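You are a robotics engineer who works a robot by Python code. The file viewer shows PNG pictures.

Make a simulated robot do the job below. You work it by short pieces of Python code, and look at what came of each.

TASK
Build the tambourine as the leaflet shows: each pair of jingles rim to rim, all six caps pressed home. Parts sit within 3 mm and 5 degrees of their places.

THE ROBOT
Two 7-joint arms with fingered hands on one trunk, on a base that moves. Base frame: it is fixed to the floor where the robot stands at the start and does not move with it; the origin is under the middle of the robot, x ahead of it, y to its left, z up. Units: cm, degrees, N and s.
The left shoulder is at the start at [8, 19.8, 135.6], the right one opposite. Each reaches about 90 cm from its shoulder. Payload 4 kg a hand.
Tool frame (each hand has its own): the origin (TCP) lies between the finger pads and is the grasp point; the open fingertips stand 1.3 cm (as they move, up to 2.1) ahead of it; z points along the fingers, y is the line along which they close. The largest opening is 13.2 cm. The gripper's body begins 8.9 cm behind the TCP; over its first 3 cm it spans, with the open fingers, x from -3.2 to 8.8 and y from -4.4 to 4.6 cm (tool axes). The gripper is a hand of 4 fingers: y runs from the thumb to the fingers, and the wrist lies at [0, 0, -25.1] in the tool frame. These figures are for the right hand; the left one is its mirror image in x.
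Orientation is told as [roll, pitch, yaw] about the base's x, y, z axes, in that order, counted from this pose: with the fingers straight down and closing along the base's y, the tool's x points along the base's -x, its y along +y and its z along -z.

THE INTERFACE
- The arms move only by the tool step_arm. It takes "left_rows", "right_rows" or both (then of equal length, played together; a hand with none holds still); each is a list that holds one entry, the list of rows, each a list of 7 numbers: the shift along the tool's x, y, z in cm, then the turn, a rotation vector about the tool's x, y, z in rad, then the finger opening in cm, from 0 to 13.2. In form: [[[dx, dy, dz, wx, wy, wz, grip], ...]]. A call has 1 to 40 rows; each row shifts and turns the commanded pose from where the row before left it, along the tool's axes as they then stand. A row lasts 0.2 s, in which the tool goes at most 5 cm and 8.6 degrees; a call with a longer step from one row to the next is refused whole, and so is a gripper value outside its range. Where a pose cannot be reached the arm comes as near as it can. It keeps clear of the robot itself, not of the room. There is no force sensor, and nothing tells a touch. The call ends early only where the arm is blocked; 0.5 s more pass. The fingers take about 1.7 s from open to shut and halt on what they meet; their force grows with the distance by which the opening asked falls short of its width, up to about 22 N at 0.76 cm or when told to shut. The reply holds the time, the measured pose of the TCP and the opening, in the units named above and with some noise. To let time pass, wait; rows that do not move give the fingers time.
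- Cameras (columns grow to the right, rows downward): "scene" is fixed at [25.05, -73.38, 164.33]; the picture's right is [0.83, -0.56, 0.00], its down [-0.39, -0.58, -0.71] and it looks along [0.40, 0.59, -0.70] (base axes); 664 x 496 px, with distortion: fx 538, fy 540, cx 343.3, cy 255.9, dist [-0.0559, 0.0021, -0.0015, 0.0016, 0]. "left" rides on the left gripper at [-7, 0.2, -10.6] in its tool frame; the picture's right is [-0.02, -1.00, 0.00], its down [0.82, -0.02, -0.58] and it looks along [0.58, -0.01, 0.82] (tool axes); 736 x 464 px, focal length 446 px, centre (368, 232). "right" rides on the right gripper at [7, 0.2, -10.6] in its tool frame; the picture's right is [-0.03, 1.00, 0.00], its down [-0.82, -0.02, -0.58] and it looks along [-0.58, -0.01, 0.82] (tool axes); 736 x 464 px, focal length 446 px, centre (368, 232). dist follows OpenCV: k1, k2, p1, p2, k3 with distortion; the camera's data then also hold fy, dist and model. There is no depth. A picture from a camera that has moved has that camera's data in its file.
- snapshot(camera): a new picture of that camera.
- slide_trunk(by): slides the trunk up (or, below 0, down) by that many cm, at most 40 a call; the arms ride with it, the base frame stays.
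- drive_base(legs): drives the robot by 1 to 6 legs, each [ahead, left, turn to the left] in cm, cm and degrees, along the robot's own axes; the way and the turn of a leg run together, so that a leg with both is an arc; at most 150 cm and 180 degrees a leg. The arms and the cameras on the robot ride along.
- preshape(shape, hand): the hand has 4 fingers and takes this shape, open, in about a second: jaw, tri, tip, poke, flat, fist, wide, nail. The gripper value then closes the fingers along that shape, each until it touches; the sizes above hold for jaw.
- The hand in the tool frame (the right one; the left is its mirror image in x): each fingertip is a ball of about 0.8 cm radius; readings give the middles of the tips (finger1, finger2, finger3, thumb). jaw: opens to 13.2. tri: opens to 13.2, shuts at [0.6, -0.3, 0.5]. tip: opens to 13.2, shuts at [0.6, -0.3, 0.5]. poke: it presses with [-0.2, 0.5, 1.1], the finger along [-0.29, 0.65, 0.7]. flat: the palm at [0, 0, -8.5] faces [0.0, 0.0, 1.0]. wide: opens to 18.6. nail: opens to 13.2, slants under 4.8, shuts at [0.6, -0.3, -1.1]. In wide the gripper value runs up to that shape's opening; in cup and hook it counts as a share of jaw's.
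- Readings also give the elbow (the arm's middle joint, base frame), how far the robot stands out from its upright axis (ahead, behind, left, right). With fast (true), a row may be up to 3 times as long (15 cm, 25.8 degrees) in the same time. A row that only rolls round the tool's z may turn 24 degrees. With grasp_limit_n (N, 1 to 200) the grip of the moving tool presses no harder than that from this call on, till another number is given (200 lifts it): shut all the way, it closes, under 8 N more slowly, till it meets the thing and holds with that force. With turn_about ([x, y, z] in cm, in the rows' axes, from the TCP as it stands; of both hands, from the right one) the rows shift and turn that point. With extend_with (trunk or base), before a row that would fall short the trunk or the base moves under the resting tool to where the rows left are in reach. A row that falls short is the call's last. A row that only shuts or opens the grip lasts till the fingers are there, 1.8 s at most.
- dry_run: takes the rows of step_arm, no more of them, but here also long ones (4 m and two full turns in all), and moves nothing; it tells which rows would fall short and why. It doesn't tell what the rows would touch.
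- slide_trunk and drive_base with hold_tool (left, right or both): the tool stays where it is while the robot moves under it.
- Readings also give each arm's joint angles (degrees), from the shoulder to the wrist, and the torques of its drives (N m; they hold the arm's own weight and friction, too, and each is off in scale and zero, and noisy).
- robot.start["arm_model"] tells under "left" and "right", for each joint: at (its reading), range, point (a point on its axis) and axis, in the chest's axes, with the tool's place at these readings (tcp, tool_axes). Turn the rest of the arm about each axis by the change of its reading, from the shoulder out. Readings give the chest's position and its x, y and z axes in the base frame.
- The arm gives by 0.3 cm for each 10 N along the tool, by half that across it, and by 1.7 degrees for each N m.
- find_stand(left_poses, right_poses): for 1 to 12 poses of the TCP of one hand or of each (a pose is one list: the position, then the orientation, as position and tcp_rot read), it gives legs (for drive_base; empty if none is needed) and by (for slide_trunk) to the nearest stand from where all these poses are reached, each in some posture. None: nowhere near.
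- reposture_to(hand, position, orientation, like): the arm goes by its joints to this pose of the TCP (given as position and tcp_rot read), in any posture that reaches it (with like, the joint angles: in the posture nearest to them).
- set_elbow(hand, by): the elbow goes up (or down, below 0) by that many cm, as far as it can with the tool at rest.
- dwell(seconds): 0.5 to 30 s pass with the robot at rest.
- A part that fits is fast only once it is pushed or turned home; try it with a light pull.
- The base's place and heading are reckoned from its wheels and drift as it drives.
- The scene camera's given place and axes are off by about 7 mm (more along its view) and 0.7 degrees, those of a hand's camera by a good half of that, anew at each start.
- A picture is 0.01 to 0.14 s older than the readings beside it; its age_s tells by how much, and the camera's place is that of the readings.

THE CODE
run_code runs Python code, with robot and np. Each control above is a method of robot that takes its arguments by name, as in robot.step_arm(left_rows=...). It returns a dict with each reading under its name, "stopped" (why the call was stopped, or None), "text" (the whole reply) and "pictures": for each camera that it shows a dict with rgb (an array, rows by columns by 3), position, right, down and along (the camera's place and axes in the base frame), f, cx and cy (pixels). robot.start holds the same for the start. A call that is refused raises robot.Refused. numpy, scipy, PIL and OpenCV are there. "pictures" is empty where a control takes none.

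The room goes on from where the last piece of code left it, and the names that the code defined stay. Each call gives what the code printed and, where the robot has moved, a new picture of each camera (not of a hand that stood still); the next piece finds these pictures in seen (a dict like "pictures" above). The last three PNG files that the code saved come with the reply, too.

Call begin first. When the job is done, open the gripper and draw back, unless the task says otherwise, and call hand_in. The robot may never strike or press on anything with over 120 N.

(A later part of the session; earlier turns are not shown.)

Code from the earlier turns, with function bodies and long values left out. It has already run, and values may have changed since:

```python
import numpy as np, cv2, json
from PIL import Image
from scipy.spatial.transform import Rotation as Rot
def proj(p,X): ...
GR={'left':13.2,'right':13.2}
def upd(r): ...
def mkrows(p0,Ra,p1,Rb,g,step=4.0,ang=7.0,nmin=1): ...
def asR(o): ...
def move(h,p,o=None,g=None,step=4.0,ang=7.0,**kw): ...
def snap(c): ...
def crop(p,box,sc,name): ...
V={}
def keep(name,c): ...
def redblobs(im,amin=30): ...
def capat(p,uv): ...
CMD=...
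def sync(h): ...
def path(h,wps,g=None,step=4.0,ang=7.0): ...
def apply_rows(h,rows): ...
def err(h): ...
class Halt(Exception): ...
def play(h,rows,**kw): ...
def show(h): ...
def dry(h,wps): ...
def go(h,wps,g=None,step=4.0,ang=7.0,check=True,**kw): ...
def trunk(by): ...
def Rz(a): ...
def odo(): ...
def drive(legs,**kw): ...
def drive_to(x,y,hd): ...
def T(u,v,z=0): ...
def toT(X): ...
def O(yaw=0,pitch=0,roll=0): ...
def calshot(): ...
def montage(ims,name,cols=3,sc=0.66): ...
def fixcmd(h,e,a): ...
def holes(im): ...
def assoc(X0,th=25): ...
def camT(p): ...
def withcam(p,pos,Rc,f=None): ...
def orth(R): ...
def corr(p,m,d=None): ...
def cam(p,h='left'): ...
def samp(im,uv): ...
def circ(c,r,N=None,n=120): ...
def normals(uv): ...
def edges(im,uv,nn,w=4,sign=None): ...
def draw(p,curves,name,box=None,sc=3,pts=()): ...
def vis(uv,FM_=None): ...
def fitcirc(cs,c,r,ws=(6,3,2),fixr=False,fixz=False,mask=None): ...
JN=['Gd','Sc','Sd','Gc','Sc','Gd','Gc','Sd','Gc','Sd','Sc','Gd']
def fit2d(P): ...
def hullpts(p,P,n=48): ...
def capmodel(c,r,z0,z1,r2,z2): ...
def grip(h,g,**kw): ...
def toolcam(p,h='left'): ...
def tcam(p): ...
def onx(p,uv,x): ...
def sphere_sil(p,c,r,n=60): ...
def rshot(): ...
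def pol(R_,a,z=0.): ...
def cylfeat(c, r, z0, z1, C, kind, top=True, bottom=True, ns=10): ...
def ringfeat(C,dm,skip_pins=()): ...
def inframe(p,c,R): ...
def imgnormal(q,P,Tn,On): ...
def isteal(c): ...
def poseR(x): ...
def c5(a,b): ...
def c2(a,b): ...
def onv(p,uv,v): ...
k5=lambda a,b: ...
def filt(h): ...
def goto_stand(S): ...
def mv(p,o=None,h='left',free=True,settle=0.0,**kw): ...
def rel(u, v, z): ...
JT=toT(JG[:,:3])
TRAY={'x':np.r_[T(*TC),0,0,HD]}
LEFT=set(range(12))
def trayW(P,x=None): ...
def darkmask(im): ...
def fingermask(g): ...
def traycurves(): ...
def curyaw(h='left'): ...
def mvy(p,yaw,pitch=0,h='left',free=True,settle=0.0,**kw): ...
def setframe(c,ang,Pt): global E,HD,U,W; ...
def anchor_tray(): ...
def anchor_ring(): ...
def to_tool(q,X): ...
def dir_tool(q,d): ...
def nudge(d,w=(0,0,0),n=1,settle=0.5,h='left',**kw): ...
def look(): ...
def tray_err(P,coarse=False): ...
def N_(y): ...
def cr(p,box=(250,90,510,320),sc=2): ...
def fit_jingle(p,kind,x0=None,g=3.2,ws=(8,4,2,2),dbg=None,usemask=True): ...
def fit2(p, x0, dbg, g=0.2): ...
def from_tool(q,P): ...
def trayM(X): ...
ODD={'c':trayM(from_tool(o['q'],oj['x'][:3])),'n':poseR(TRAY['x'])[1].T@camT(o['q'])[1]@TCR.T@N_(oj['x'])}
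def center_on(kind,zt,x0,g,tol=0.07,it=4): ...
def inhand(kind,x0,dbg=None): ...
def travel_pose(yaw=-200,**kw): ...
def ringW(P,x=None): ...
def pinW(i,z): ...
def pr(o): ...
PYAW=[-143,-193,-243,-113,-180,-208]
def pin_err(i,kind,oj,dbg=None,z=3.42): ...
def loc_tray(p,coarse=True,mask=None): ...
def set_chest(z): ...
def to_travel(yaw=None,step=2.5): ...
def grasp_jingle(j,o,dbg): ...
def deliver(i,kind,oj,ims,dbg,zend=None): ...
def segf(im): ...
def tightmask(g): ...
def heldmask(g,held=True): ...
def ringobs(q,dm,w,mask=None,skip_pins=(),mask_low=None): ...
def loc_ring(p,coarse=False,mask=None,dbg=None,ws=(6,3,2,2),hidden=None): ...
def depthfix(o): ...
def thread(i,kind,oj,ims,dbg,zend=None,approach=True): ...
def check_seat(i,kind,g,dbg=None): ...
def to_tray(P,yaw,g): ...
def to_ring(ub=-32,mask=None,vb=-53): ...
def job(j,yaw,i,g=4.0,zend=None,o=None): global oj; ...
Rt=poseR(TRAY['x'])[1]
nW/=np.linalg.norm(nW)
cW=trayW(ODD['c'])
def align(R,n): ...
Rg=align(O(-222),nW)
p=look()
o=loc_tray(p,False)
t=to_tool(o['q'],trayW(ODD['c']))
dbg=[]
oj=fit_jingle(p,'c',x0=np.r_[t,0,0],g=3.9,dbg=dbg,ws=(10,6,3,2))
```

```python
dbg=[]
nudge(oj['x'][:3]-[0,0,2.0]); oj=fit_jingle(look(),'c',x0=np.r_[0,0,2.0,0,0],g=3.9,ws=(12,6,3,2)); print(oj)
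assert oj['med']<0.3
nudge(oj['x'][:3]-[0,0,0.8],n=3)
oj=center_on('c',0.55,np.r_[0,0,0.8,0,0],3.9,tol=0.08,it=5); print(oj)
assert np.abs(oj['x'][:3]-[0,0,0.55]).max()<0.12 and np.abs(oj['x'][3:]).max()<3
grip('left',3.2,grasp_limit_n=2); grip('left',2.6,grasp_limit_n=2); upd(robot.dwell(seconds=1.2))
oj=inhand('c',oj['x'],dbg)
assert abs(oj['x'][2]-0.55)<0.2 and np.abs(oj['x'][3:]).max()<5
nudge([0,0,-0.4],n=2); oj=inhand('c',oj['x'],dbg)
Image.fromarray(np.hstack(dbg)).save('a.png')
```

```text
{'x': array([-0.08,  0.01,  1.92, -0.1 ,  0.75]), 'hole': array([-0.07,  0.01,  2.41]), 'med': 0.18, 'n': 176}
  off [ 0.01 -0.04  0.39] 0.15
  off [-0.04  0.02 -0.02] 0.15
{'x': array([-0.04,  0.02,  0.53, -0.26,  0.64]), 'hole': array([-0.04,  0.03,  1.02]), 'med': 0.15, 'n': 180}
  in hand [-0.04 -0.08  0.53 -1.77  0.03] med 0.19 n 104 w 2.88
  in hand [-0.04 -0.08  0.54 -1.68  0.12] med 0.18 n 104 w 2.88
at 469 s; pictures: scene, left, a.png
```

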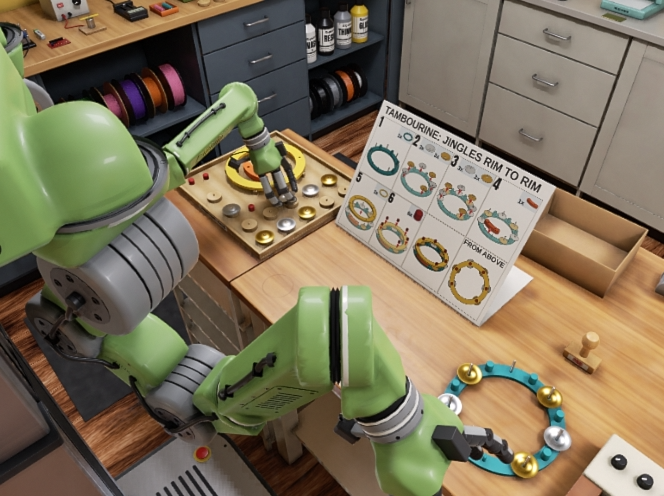

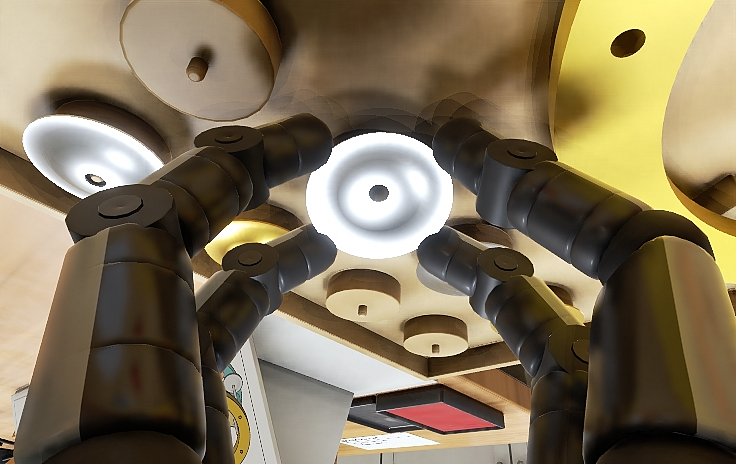

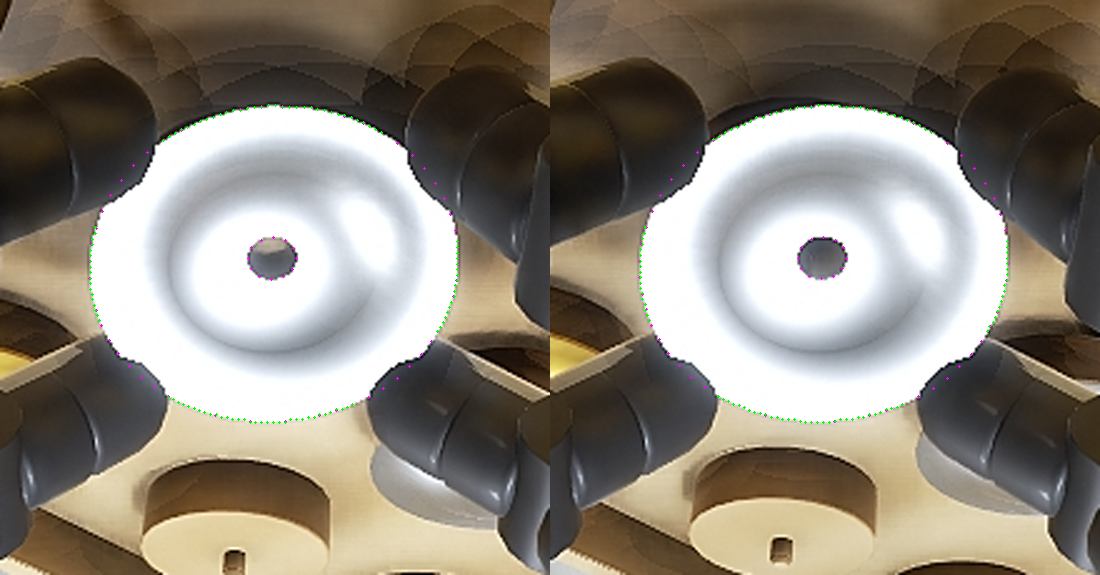

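```python
nudge([0,0,-1.2],n=3,settle=0); go('left',[(CMD['left'][0]+[0,0,5.5],None)],step=1.2); mv(CMD['left'][0],O(-222),ang=4); oj=inhand('c',oj['x'])
ims=[];dbg=[]
try: deliver(2,'c',oj,ims,dbg)
finally:
    if ims: montage(ims,'a.png',4,1)
```

```text
in hand [-0.02 -0.09  0.59 -2.2   0.06] med 0.21 n 101 w 2.88
{'d': array([-0.38, -0.13,  0.01, -0.01,  0.  ,  0.35]), 'med': 0.11, 'n': 234, 'nk': 133}
  in hand [-0.02 -0.07  0.61 -0.73  0.33] med 0.19 n 104 w 2.87
  tip-hole [0.17 0.03 1.48] sd [0.005, 0.002, 0.008] med 0.1 n 73 36 | jingle [-0.04 -0.08  0.57 -1.82  0.05] 0.17
  tip-hole [0.01 0.08 0.49] sd [0.004, 0.002, 0.007] med 0.16 n 81 47 | jingle [-0.04 -0.08  0.57 -1.81  0.07] 0.17
  tip-hole [-0.11 -0.1   0.18] sd [0.004, 0.002, 0.007] med 0.14 n 76 44 | jingle [-0.04 -0.08  0.57 -1.89  0.09] 0.18
  tip-hole [-0.01 -0.03  0.2 ] sd [0.004, 0.002, 0.007] med 0.13 n 77 45 | jingle [-0.04 -0.08  0.57 -1.88  0.1 ] 0.18
  tip-hole [-0.02  0.03 -0.32] sd [0.004, 0.002, 0.007] med 0.08 n 64 39 | jingle [-0.04 -0.08  0.57 -1.87  0.16] 0.18
  tip-hole [-0.   -0.03 -0.74] sd [0.004, 0.002, 0.006] med 0.1 n 74 47 | jingle [-0.02 -0.11  0.56 -2.22 -0.1 ] 0.18
  tip-hole [ 0.07 -0.04 -1.52] sd [0.004, 0.003, 0.007] med 0.17 n 64 44 | jingle [-0.01 -0.12  0.53 -2.9   0.24] 0.16
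  tip-hole [-0.06  0.01 -2.3 ] sd [0.004, 0.002, 0.006] med 0.15 n 85 63 | jingle [-0.   -0.1   0.54 -2.69  0.18] 0.18
  tip-hole [ 0.02  0.05 -3.16] sd [0.003, 0.001, 0.006] med 0.14 n 99 76 | jingle [ 0.   -0.11  0.57 -3.17 -0.56] 0.17
  seat 2 c rim centre rel pin foot [0.01 0.07 0.58] tilt 0.2 med 0.14 180
at 499 s; pictures: scene, right, left, a.png
```

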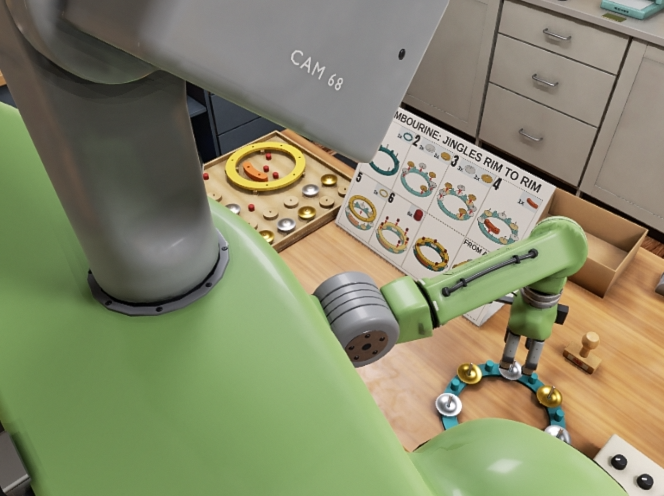

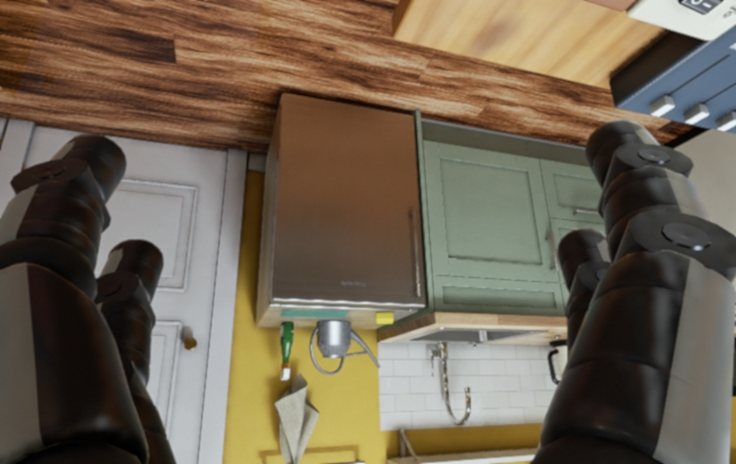

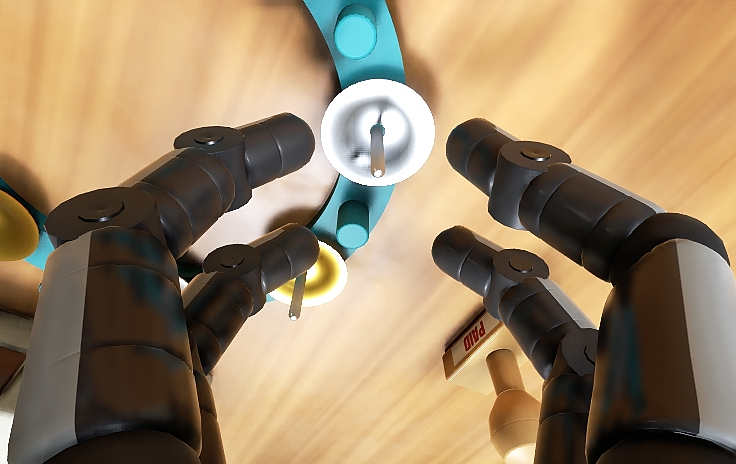

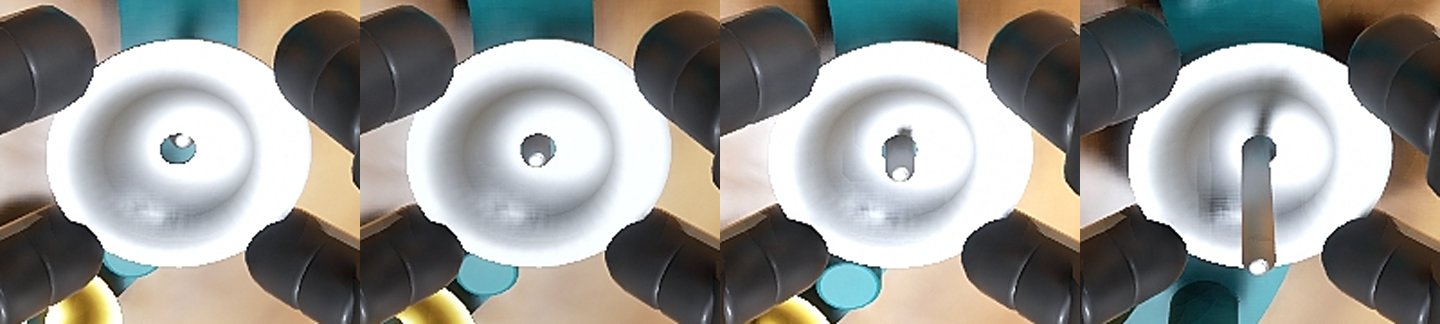

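```python
dbg=[]
o=to_tray(JT[9],-180,4.0); oj=grasp_jingle(9,o,dbg)
Image.fromarray(np.hstack(dbg)).save('a.png')
```

```text
{'d': array([ 0.07,  0.91,  0.1 , -0.04,  0.  ,  0.26]), 'med': 0.24, 'n': 489}
  tgt in tool [-0.12  0.09  2.43] med 0.21 n 203 down [ 0.   -0.01  1.  ]
  hover [-0.14  0.09  2.39  0.19  0.14] 0.16 171
  off [0.09 0.   0.2 ] 0.12
  off [0.07 0.05 0.04] 0.16
  in hand [-0.03 -0.04  0.52  0.37  1.08] med 0.17 n 102 w 2.83
  in hand [-0.03 -0.05  0.54 -0.22  1.2 ] med 0.17 n 102 w 2.83
  in hand [-0.02 -0.04  0.55  0.24  1.2 ] med 0.17 n 103 w 2.83
at 521 s; pictures: scene, right, left, a.png
```

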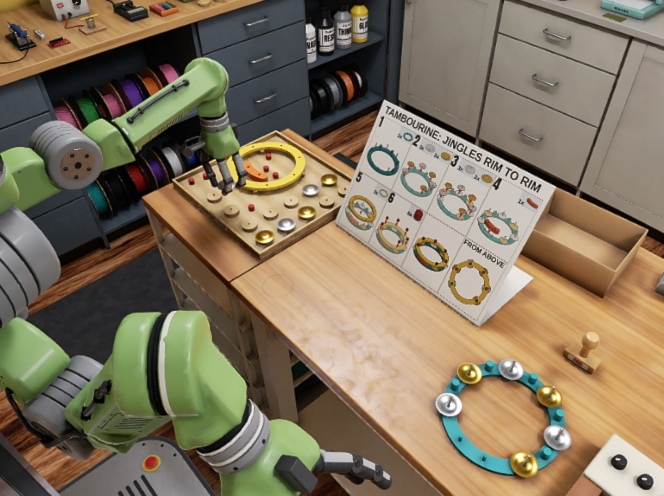

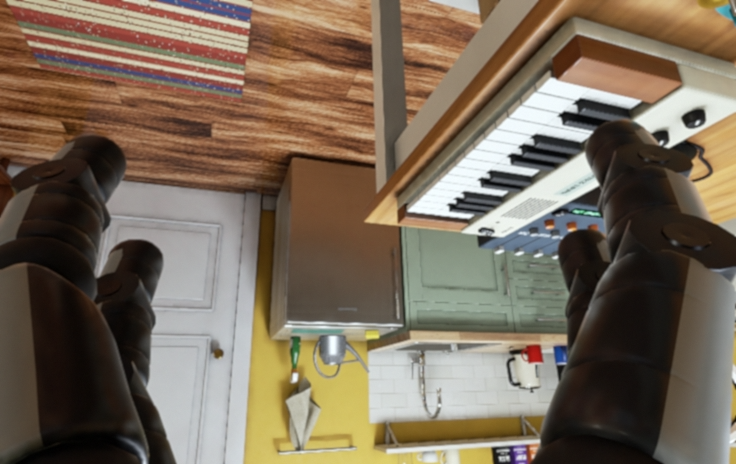

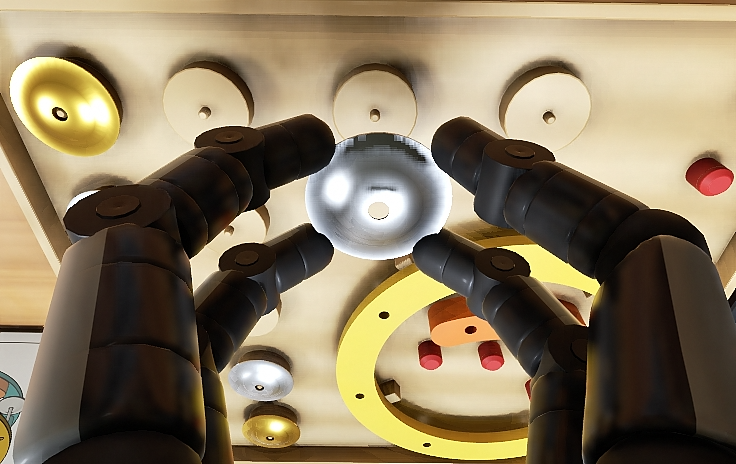

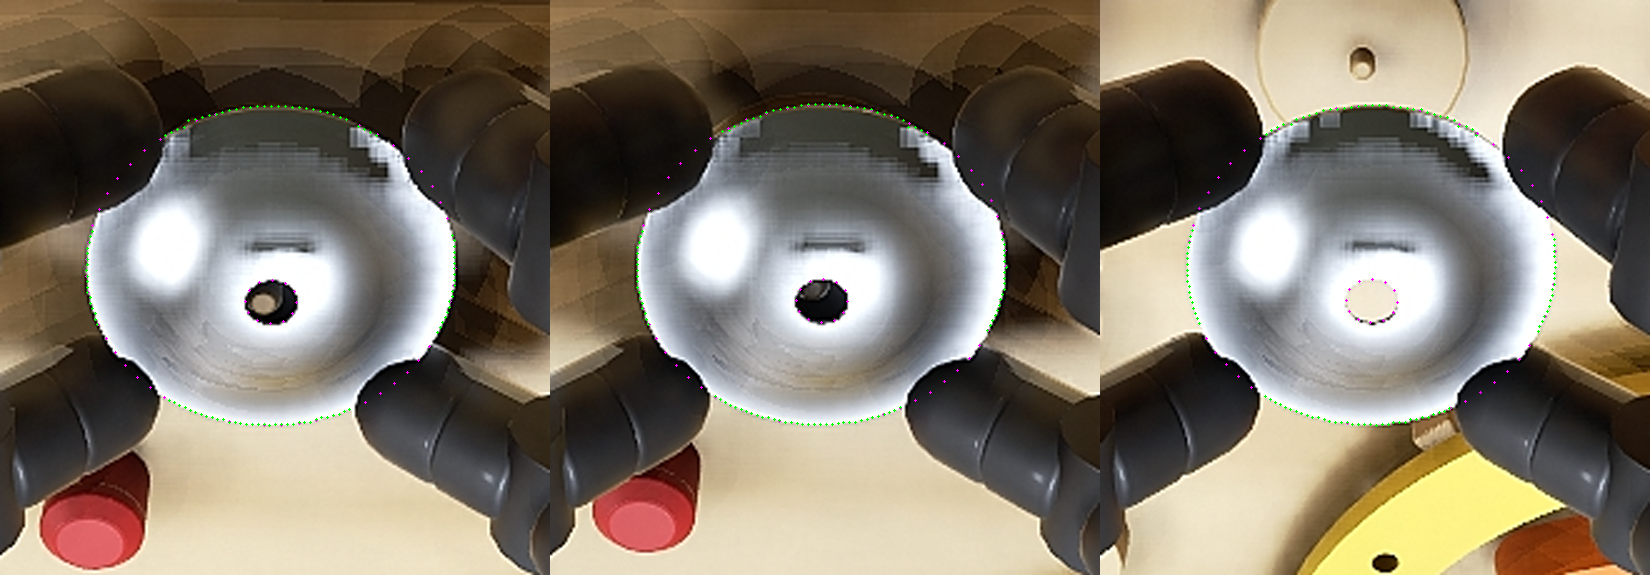

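```python
ims=[];dbg=[]
try: deliver(0,'d',oj,ims,dbg,zend=-1.9)
finally:
    if ims: montage(ims,'a.png',4,1)
```

```text
{'d': array([-0.46, -0.34,  0.03,  0.  , -0.  ,  0.42]), 'med': 0.12, 'n': 181, 'nk': 110}
  in hand [ 0.02 -0.05  0.59  0.4   0.87] med 0.18 n 106 w 2.82
  tip-hole [0.02 0.04 2.55] sd [0.015, 0.004, 0.009] med 0.1 n 49 25 | jingle [-0.02 -0.05  0.54  0.05  0.78] 0.16
  tip-hole [-0.03 -0.06  0.45] sd [0.011, 0.003, 0.008] med 0.15 n 72 42 | jingle [-0.02 -0.05  0.54  0.1   0.88] 0.16
  tip-hole [-0.01  0.02  0.1 ] sd [0.013, 0.003, 0.009] med 0.16 n 78 46 | jingle [-0.02 -0.05  0.54 -0.02  0.89] 0.14
  tip-hole [ 0.04  0.05 -0.27] sd [0.014, 0.003, 0.01] med 0.15 n 83 49 | jingle [-0.02 -0.05  0.54 -0.25  0.84] 0.14
  tip-hole [-0.01  0.05 -0.84] sd [0.011, 0.003, 0.009] med 0.15 n 81 50 | jingle [-0.02 -0.05  0.54 -0.15  0.85] 0.15
  tip-hole [-0.03  0.   -1.29] sd [0.012, 0.003, 0.008] med 0.14 n 87 54 | jingle [-0.02 -0.05  0.54 -0.13  0.88] 0.15
  tip-hole [-0.02  0.06 -1.86] sd [0.013, 0.003, 0.008] med 0.11 n 85 53 | jingle [ 0.04  0.06  0.61 12.56 -1.91] 0.48
  seat 0 d rim centre rel pin foot [-0.05  0.02  0.68] tilt 0.5 med 0.14 180
at 544 s; pictures: scene, right, left, a.png
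```

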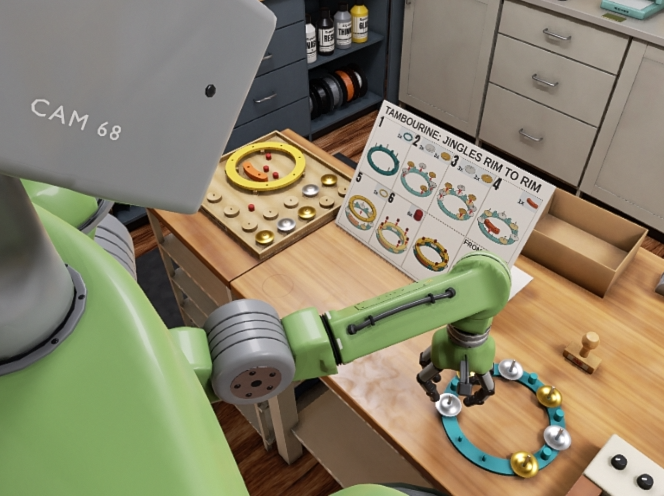

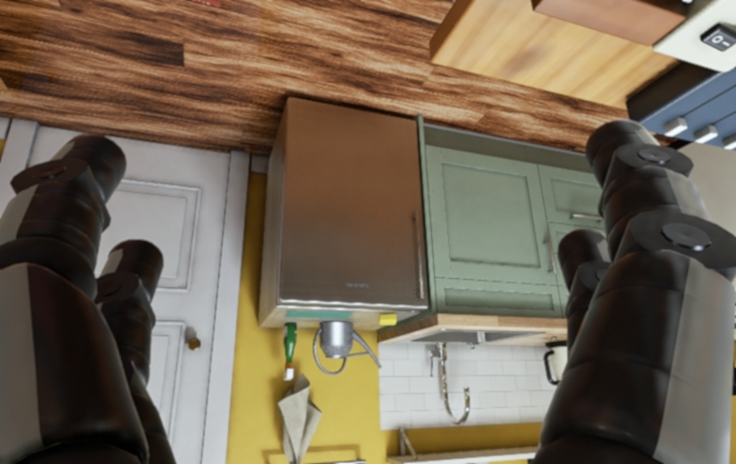

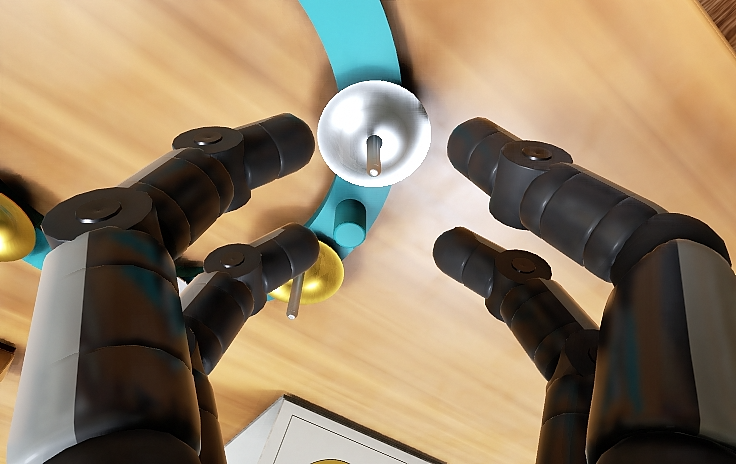

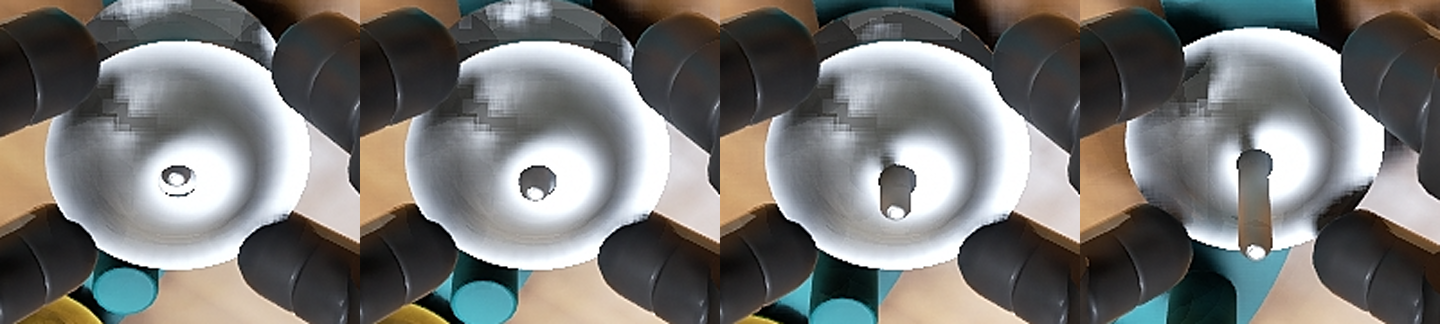

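```python
job(5,-270,1,zend=-1.72)
```

```text
{'d': array([ 0.18,  0.6 ,  0.08,  0.  , -0.  , -0.05]), 'med': 0.16, 'n': 252}
{'d': array([-0.1 , -0.34,  0.06, -0.01,  0.01,  0.63]), 'med': 0.14, 'n': 181, 'nk': 110}
  tip-hole [-0.02 -0.03 -1.65] sd [0.005, 0.002, 0.007] med 0.21 n 84 57 | jingle [ 0.05 -0.08  0.72 -0.32 -1.04] 0.14
  seat 1 d rim centre rel pin foot [-0.02 -0.01  0.65] tilt 1.3 med 0.11 179
at 589 s; pictures: scene, right, left, a.png
```

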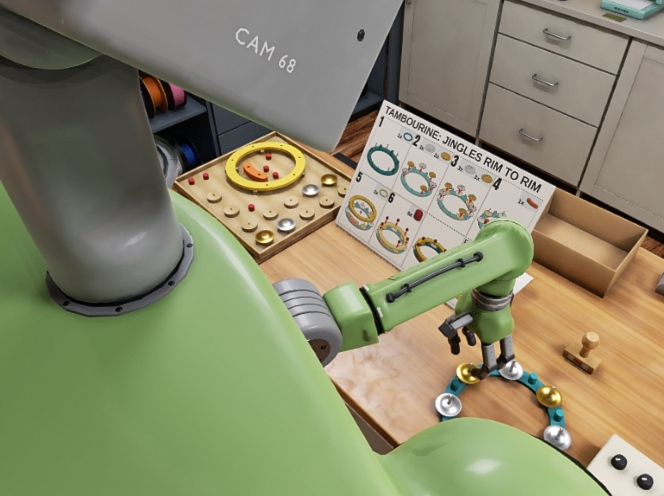

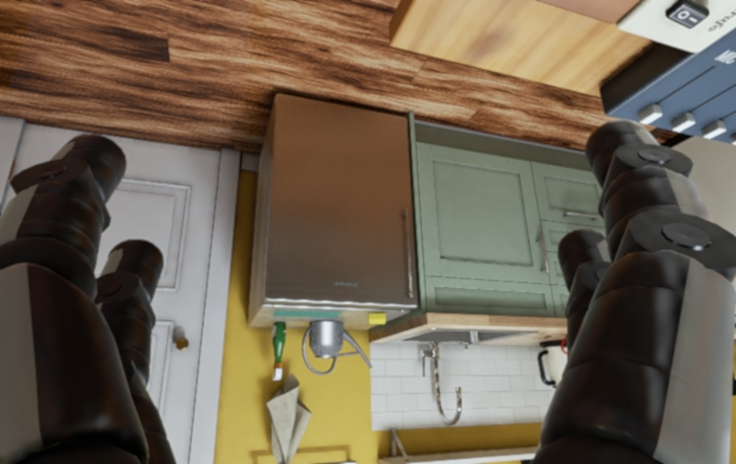

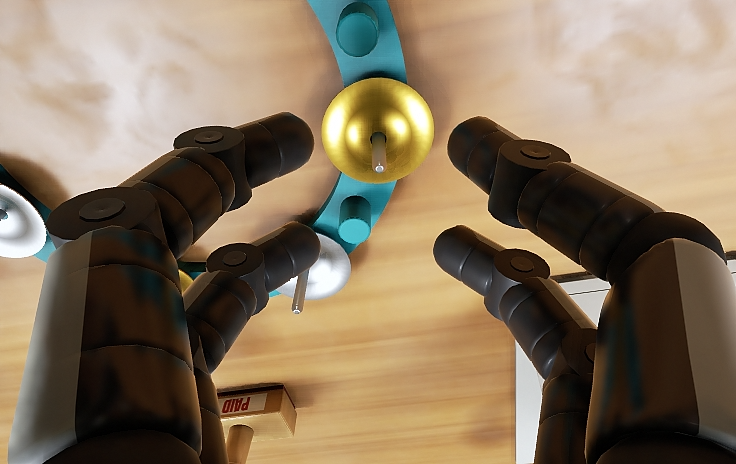

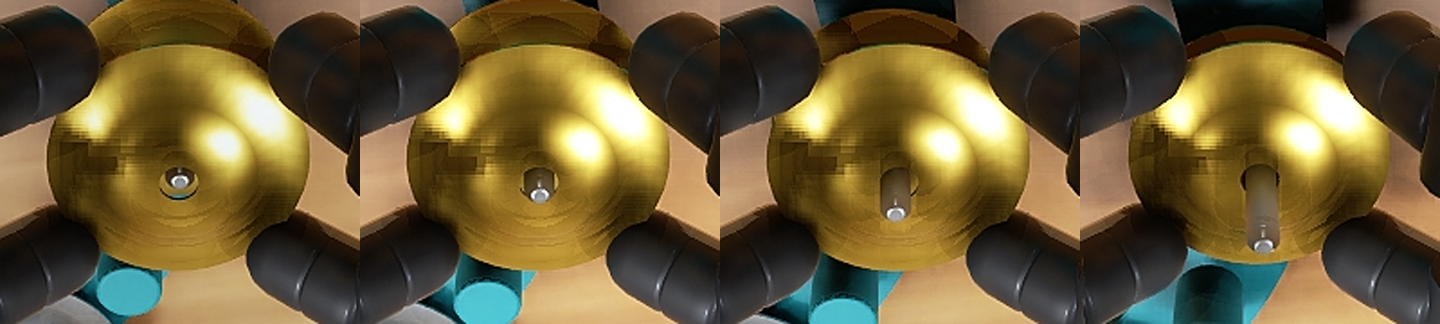

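```python
job(7,-270,2,zend=-1.72)
```

```text
{'d': array([ 0.4 ,  0.62, -0.05, -0.  , -0.01, -0.33]), 'med': 0.14, 'n': 153}
{'d': array([-0.24, -0.63, -0.  , -0.01,  0.02,  0.74]), 'med': 0.12, 'n': 180, 'nk': 110}
  tip-hole [-0.02  0.07 -1.8 ] sd [0.003, 0.002, 0.006] med 0.16 n 92 70 | jingle [-0.06 -0.04  0.57  0.13  0.12] 0.17
  seat 2 d rim centre rel pin foot [0.03 0.06 0.69] tilt 0.1 med 0.19 180
at 636 s; pictures: scene, left, a.png
```

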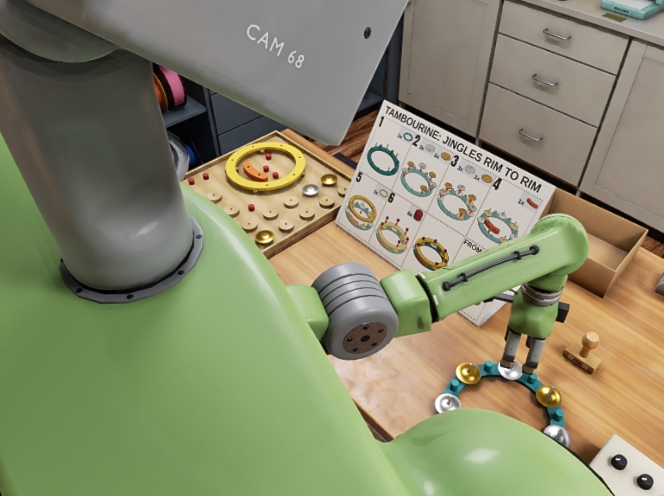

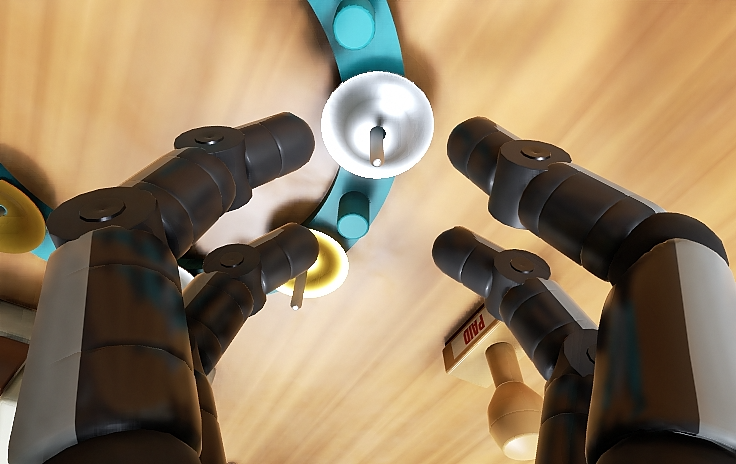

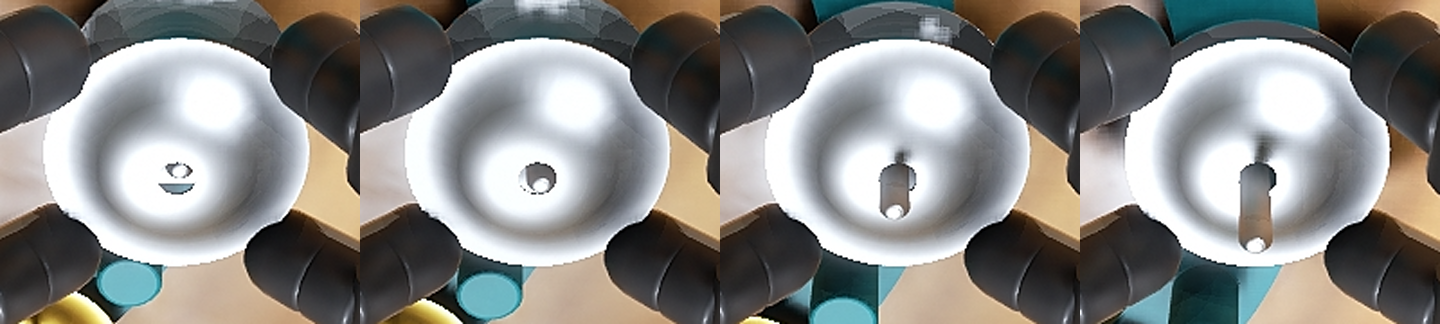

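```python
job(0,-270,3,g=3.85,zend=-1.72)
```

```text
{'d': array([ 0.37,  0.68, -0.08,  0.  , -0.01, -0.36]), 'med': 0.15, 'n': 166}
{'d': array([-0.13, -0.08,  0.09, -0.01,  0.  , -0.02]), 'med': 0.16, 'n': 127}
  tgt in tool [-0.09 -0.22  2.47] med 0.25 n 114 down [0. 0. 1.]
  hover [-0.09 -0.22  2.46  0.19  0.51] 0.13 167
  off [-0.1   0.15  0.19] 0.11
  off [-0.02  0.09  0.12] 0.11
  off [-0.01  0.07  0.06] 0.13
  in hand [-0.05 -0.07  0.39 -6.9  -3.96] med 0.39 n 86 w 2.84

FAILED Halt('grasp odd')
at 658 s; pictures: scene, right, left, b.png
```

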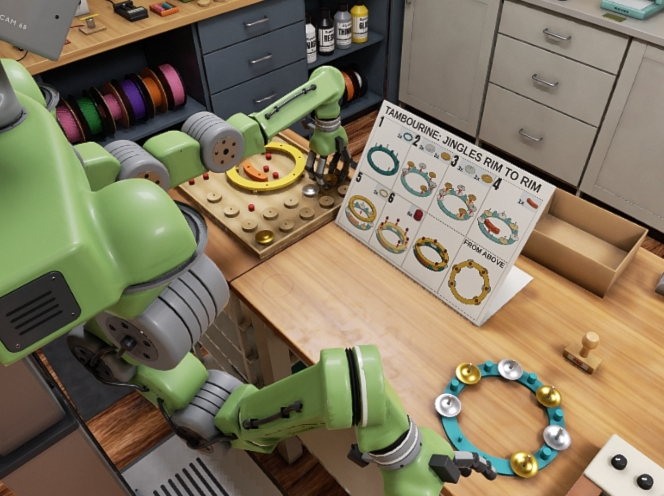

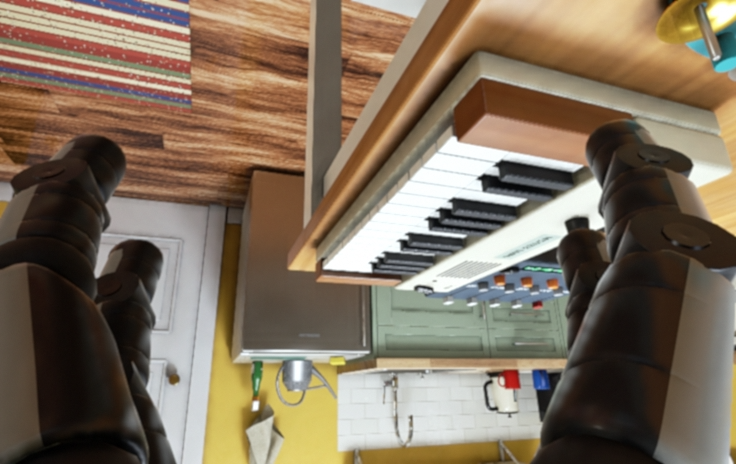

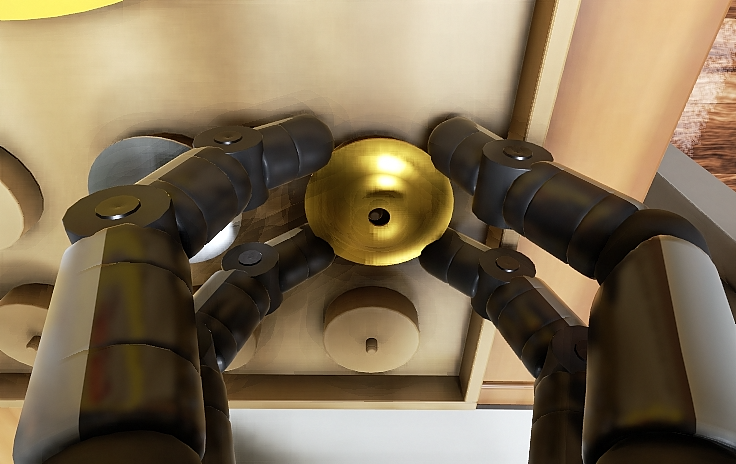

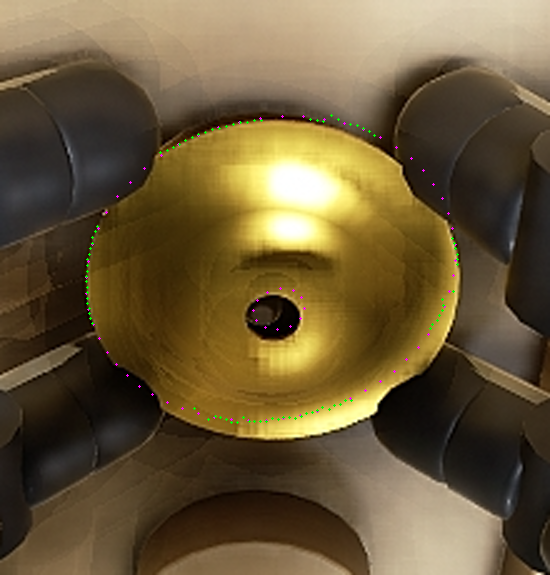

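```python
p=look(); print(fit_jingle(p,'d',x0=[0,-0.07,0.25,0,0],g=2.7)); t,o=tray_err(JT[0]); show('left')
grip('left',3.85); upd(robot.dwell(seconds=0.8)); p=look(); oj=fit_jingle(p,'d',x0=[0,0,0.4,0,0],g=3.85); print(oj); show('left')
```

```text
{'x': array([ 0.04, -0.06,  0.31,  0.42,  0.66]), 'hole': array([ 0.04, -0.06, -0.18]), 'med': 0.14, 'n': 106}
  tgt in tool [ 0.01 -0.06  0.26] med 0.26 n 71 down [0. 0. 1.]
left [77.66, 28.1, 82.0] [0.0, -0.2, 103.9] err [ 0.1   0.01 -0.18] [ 0.14 -0.   -0.03] grip 2.84 j [1.1, 54.5, 20.2, 23.3, 41.4, -121.2, -140.7] t 658.1
{'x': array([ 0.05, -0.08,  0.44,  0.25,  0.69]), 'hole': array([ 0.04, -0.08, -0.05]), 'med': 0.12, 'n': 168}
left [77.6, 28.09, 82.05] [-0.1, -0.2, 103.8] err [ 0.04  0.   -0.13] [ 0.16 -0.1  -0.13] grip 3.78 j [1.2, 54.4, 20.4, 23.4, 41.4, -121.3, -140.8] t 660.4
at 660 s; pictures: scene, left
```

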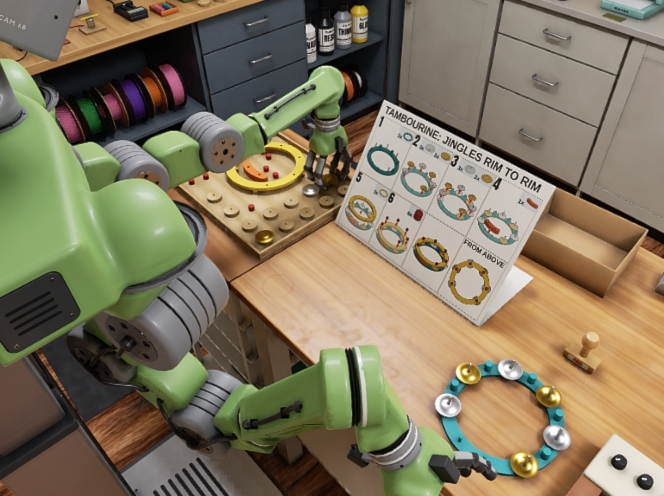

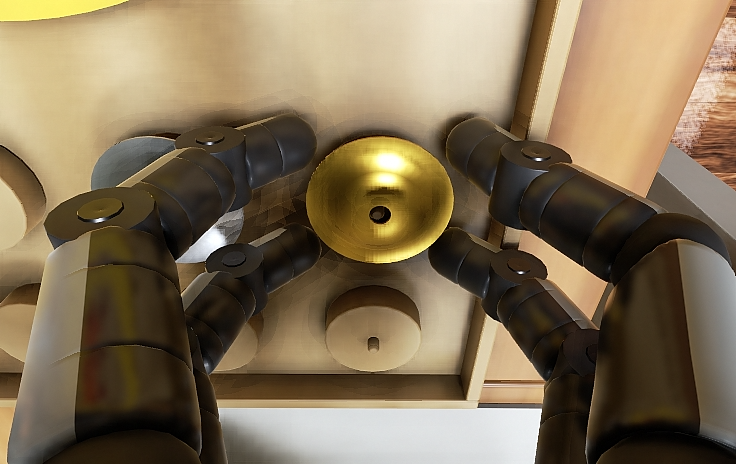

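```python
def pinch_lift(j,oj,dbg):
    kind=JN[j][1]
    for k in range(3):
        oj=center_on(kind,0.54,oj['x'],GR['left'],tol=0.08,it=5)
        if np.abs(oj['x'][:3]-[0,0,0.54]).max()>0.13 or oj['med']>0.4: raise Halt('not centred')
        grip('left',3.25,grasp_limit_n=2); upd(robot.dwell(seconds=0.6)); oj=fit_jingle(look(),kind,x0=oj['x'],g=3.25); print('  pre',oj['x'])
        if abs(oj['x'][2]-0.54)<0.11: break
        grip('left',3.75)
    else: raise Halt('wanders')
    grip('left',2.6,grasp_limit_n=2); upd(robot.dwell(seconds=1.2))
    oj=inhand(kind,oj['x'],dbg)
    if abs(oj['x'][2]-0.53)>0.17 or np.abs(oj['x'][3:]).max()>5 or oj['med']>0.35: raise Halt('grasp odd')
    nudge([0,0,-0.4],n=2); oj=inhand(kind,oj['x'],dbg)
    if abs(oj['x'][2]-0.53)>0.18 or np.abs(oj['x'][3:]).max()>5 or oj['med']>0.35: raise Halt('does not follow')
    LEFT.discard(j)
    nudge([0,0,-1.2],n=4,settle=0); go('left',[(CMD['left'][0]+[0,0,5.5],None)],step=1.2); oj=inhand(kind,oj['x'],dbg)
    if abs(oj['x'][2]-0.55)>0.25 or oj['med']>0.4: raise Halt('lost')
    return oj
def grasp_jingle(j,o,dbg):
    kind=JN[j][1]; t=to_tool(o['q'],trayW(JT[j]))
    nudge(t-[0,0,2.5]); t,o=tray_err(JT[j])
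    oj=fit_jingle(V['tmp'],kind,x0=np.r_[t,0,0],g=GR['left']); print('  hover',oj['x'],oj['med'],oj['n'])
    if oj['med']>0.4 or np.linalg.norm(oj['x'][:3]-t)>0.4 or np.abs(oj['x'][3:]).max()>4: raise Halt('hover fit')
    nudge(oj['x'][:3]-[0,0,0.8],n=3); oj['x']=np.r_[0,0,0.8,0,0]
    return pinch_lift(j,oj,dbg)
dbg=[]; ims=[]
oj=pinch_lift(0,oj,dbg)
try: deliver(3,'d',oj,ims,dbg,zend=-1.72)
finally:
    if ims: montage(ims,'a.png',4,1)
```

```text
off [ 0.05 -0.08 -0.1 ] 0.12
  off [ 0.03 -0.01  0.09] 0.11
  off [-0.   -0.    0.05] 0.12
  pre [-0.03 -0.01  0.48  0.04  0.71]
  in hand [-0.04 -0.01  0.36 -0.44  1.24] med 0.14 n 102 w 2.73
Traceback (most recent call last):
  File "code74", line 28, in <module>
    oj=pinch_lift(0,oj,dbg)
  File "code74", line 13, in pinch_lift
    if abs(oj['x'][2]-0.53)>0.17 or np.abs(oj['x'][3:]).max()>5 or oj['med']>0.35: raise Halt('grasp odd')
                                                                                   ^^^^^^^^^^^^^^^^^^^^^^^
Halt: grasp odd
at 666 s; pictures: scene, left
```

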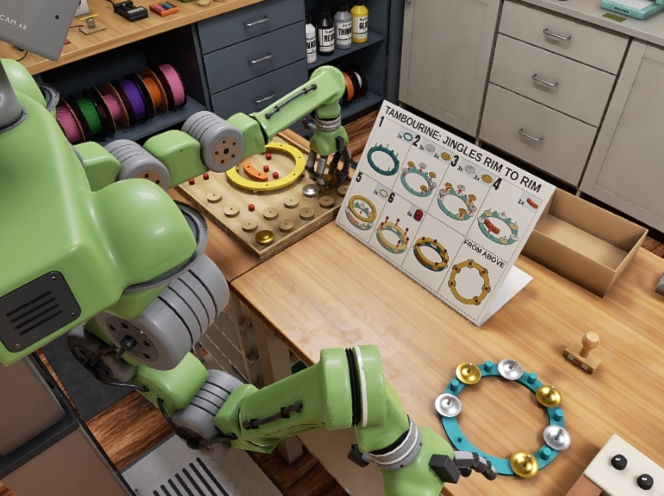

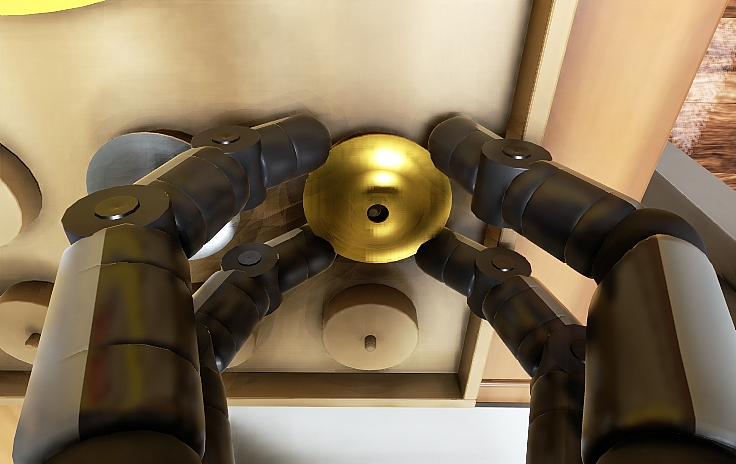

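```python
def pinch_lift(j,oj,dbg,zt=0.54):
    kind=JN[j][1]
    for k in range(4):
        oj=center_on(kind,zt,oj['x'],GR['left'],tol=0.08,it=5)
        if np.abs(oj['x'][:3]-[0,0,zt]).max()>0.13 or oj['med']>0.4: raise Halt('not centred')
        grip('left',3.25,grasp_limit_n=2); grip('left',2.6,grasp_limit_n=2); upd(robot.dwell(seconds=1.2))
        oj=fit_jingle(look(),kind,x0=oj['x'],g=2.7,dbg=dbg,ws=(10,6,3,2)); print('  closed',oj['x'],oj['med'])
        if np.abs(oj['x'][3:]).max()>5 or oj['med']>0.35 or abs(oj['x'][2]-0.53)>0.4: raise Halt('grasp odd')
        if abs(oj['x'][2]-0.53)<0.11: break
        zt=float(np.clip(zt+0.5*(0.53-oj['x'][2]),0.4,0.7)); grip('left',3.8); upd(robot.dwell(seconds=0.6))
    else: raise Halt('wanders')
    nudge([0,0,-0.4],n=2); oj=inhand(kind,oj['x'],dbg)
    if abs(oj['x'][2]-0.53)>0.18 or np.abs(oj['x'][3:]).max()>5 or oj['med']>0.35: raise Halt('does not follow')
    LEFT.discard(j)
    nudge([0,0,-1.2],n=4,settle=0); go('left',[(CMD['left'][0]+[0,0,5.5],None)],step=1.2); oj=inhand(kind,oj['x'],dbg)
    if abs(oj['x'][2]-0.55)>0.25 or oj['med']>0.4: raise Halt('lost')
    return oj
grip('left',3.8); upd(robot.dwell(seconds=0.8))
dbg=[]; ims=[]
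oj=pinch_lift(0,dict(x=np.array([0,0,0.4,0,0.])),dbg,zt=0.64)
try: deliver(3,'d',oj,ims,dbg,zend=-1.72)
finally:
    if ims: montage(ims,'a.png',4,1)
```

```text
off [-0.03 -0.05 -0.14] 0.11
  off [-0.02 -0.09 -0.05] 0.14
  off [-0.06 -0.05  0.05] 0.11
  closed [-0.03 -0.03  0.75 -0.19  0.59] 0.15
  off [-0.05 -0.02  0.21] 0.12
  off [ 0.07 -0.04  0.07] 0.13
  closed [ 0.02 -0.03  0.43  0.65 -0.08] 0.13
  in hand [ 0.02 -0.03  0.43  1.04 -0.12] med 0.13 n 103 w 2.81
  in hand [-0.05 -0.04  0.33  0.56 -0.89] med 0.25 n 100 w 2.81
{'d': array([ 0.02, -0.51,  0.02, -0.  ,  0.02,  0.95]), 'med': 0.16, 'n': 185, 'nk': 112}
  in hand [ 0.03 -0.04  0.46  1.09  0.08] med 0.11 n 102 w 2.81
  tip-hole [0.01 0.06 2.53] sd [0.005, 0.004, 0.029] med 0.12 n 32 30 | jingle [ 0.01 -0.03  0.38  1.26 -1.04] 0.18
Traceback (most recent call last):
  File "code75", line 22, in <module>
    try: deliver(3,'d',oj,ims,dbg,zend=-1.72)
         ~~~~~~~^^^^^^^^^^^^^^^^^^^^^^^^^^^^^
  File "code57", line 15, in deliver
    thread(i,kind,oj,ims,dbg,zend)
    ~~~~~~^^^^^^^^^^^^^^^^^^^^^^^^
  File "code59", line 13, in thread
    if o['med']>0.35 or o['n']<35: raise Halt('ring fit poor')
                                   ^^^^^^^^^^^^^^^^^^^^^^^^^^^
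Halt: ring fit poor
at 700 s; pictures: scene, right, left
```

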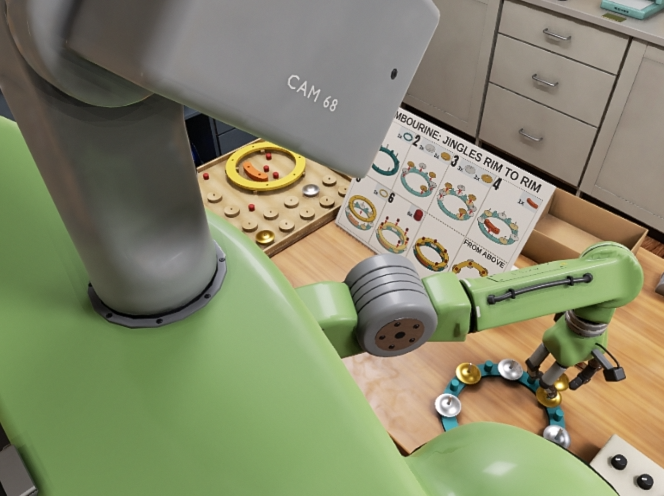

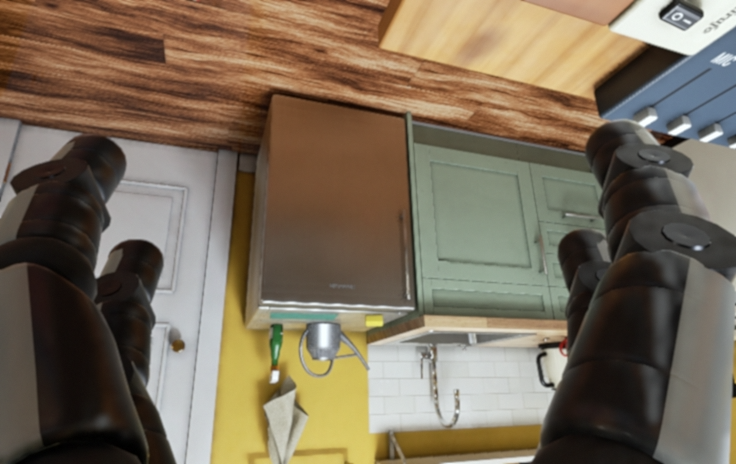

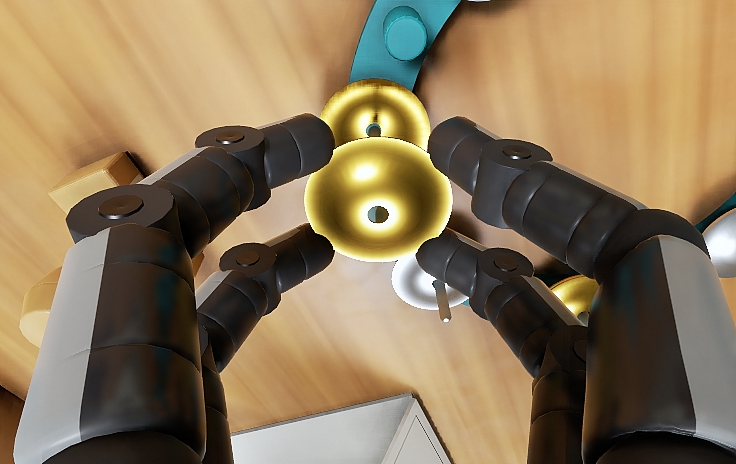

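```python
def ringobs(q,dm,w,mask=None,skip_pins=(),mask_low=None):
    P,Tn,On,K=ringfeat(q['position'],dm,skip_pins); im=q['rgb']
    front=((P-q['position'])@q['along'])>3
    P=P.copy(); P[~front]=q['position']+q['along']*10
    uv,nn=imgnormal(q,P,Tn,On)
    wall=((proj(q,P-[0,0,dm['th']])-uv)*nn).sum(1)
    e1,g1=edges(im,uv,nn,w,sign=(0.65,-0.3,-0.5)); e2,g2=edges(im,uv,nn,w,sign=(0,-0.7,-0.7)); e3,g3=edges(im,uv,nn,w,sign=(0,0.7,0.7)); e4,g4=edges(im,uv,nn,w)
    e=e4.copy(); g=g4.copy()
    A=(K==0)&(wall<0.3); B=(K==0)&(wall>1.2)
    e[A]=e1[A]; g[A]=g1[A]; e[B]=e2[B]; g[B]=g2[B]; g[(K==0)&~A&~B]=0
    co=samp(im,(uv+(w+1.5)*nn)[None])[0]; woodb=(co[:,0]>co[:,2]+8)&(co[:,0]>60)
    Q=(K==2)&~woodb; e[Q]=e3[Q]; g[Q]=g3[Q]; Q3=(K==3)|((K==2)&woodb); e[Q3]=e1[Q3]; g[Q3]=g1[Q3]
    ci=samp(im,(e-2.5*nn)[None])[0]; co=samp(im,(e+2.5*nn)[None])[0]
    ok=front&(g>6); wood=(co[:,0]>co[:,2]+6)&(co[:,0]>25)
    ok&=np.where(K<4,isteal(ci)|((K==2)&(ci[:,1]>ci[:,0]+15)),(isteal(co)&(co[:,1]>80))|(wood&(g>10)))
    ok&=np.where(A|Q3,wood,True); ok&=np.where(Q,isteal(co)&(co[:,1]>70),True); ok&=np.where(B,ci[:,1]>60,True)
    if mask is not None: ok&=vis(uv,mask)
    if mask_low is not None: ok&=vis(uv,mask_low)|(P[:,2]>1.25)
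    return P,e,nn,ok,K
ims=[];dbg=[]
oj=fit_jingle(look(),'d',x0=[0.02,-0.04,0.45,0,0],g=2.7,ws=(3,2)); print(oj)
try: thread(3,'d',oj,ims,dbg,zend=-1.72,approach=False)
finally:
    if ims: montage(ims,'a.png',4,1)
```

```text
{'x': array([ 0.01, -0.03,  0.39,  1.28, -1.  ]), 'hole': array([ 0.02, -0.02, -0.1 ]), 'med': 0.17, 'n': 97}
  tip-hole [0.01 0.05 2.63] sd [0.006, 0.003, 0.031] med 0.15 n 48 32 | jingle [ 0.01 -0.03  0.38  1.26 -1.03] 0.18
  tip-hole [-0.09 -0.03  0.47] sd [0.003, 0.002, 0.01] med 0.11 n 63 35 | jingle [ 0.01 -0.03  0.38  1.06 -0.95] 0.18
  tip-hole [0.04 0.06 0.15] sd [0.004, 0.002, 0.009] med 0.12 n 72 42 | jingle [ 0.01 -0.03  0.38  1.07 -0.93] 0.17
  tip-hole [ 0.03 -0.05 -0.3 ] sd [0.004, 0.002, 0.008] med 0.12 n 80 47 | jingle [ 0.01 -0.04  0.38  1.07 -0.95] 0.18
  tip-hole [ 0.01 -0.   -0.71] sd [0.003, 0.002, 0.009] med 0.17 n 86 58 | jingle [ 0.01 -0.04  0.38  1.09 -0.95] 0.18
  tip-hole [-0.01  0.03 -1.24] sd [0.003, 0.002, 0.008] med 0.15 n 99 70 | jingle [ 0.01 -0.04  0.38  1.1  -0.99] 0.17
  tip-hole [ 0.   -0.02 -1.79] sd [0.003, 0.001, 0.007] med 0.15 n 107 72 | jingle [ 0.   -0.06  0.4   0.63 -0.45] 0.17
  seat 3 d rim centre rel pin foot [-0.03 -0.04  0.69] tilt 0.4 med 0.13 180
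at 713 s; pictures: scene, left, a.png
```

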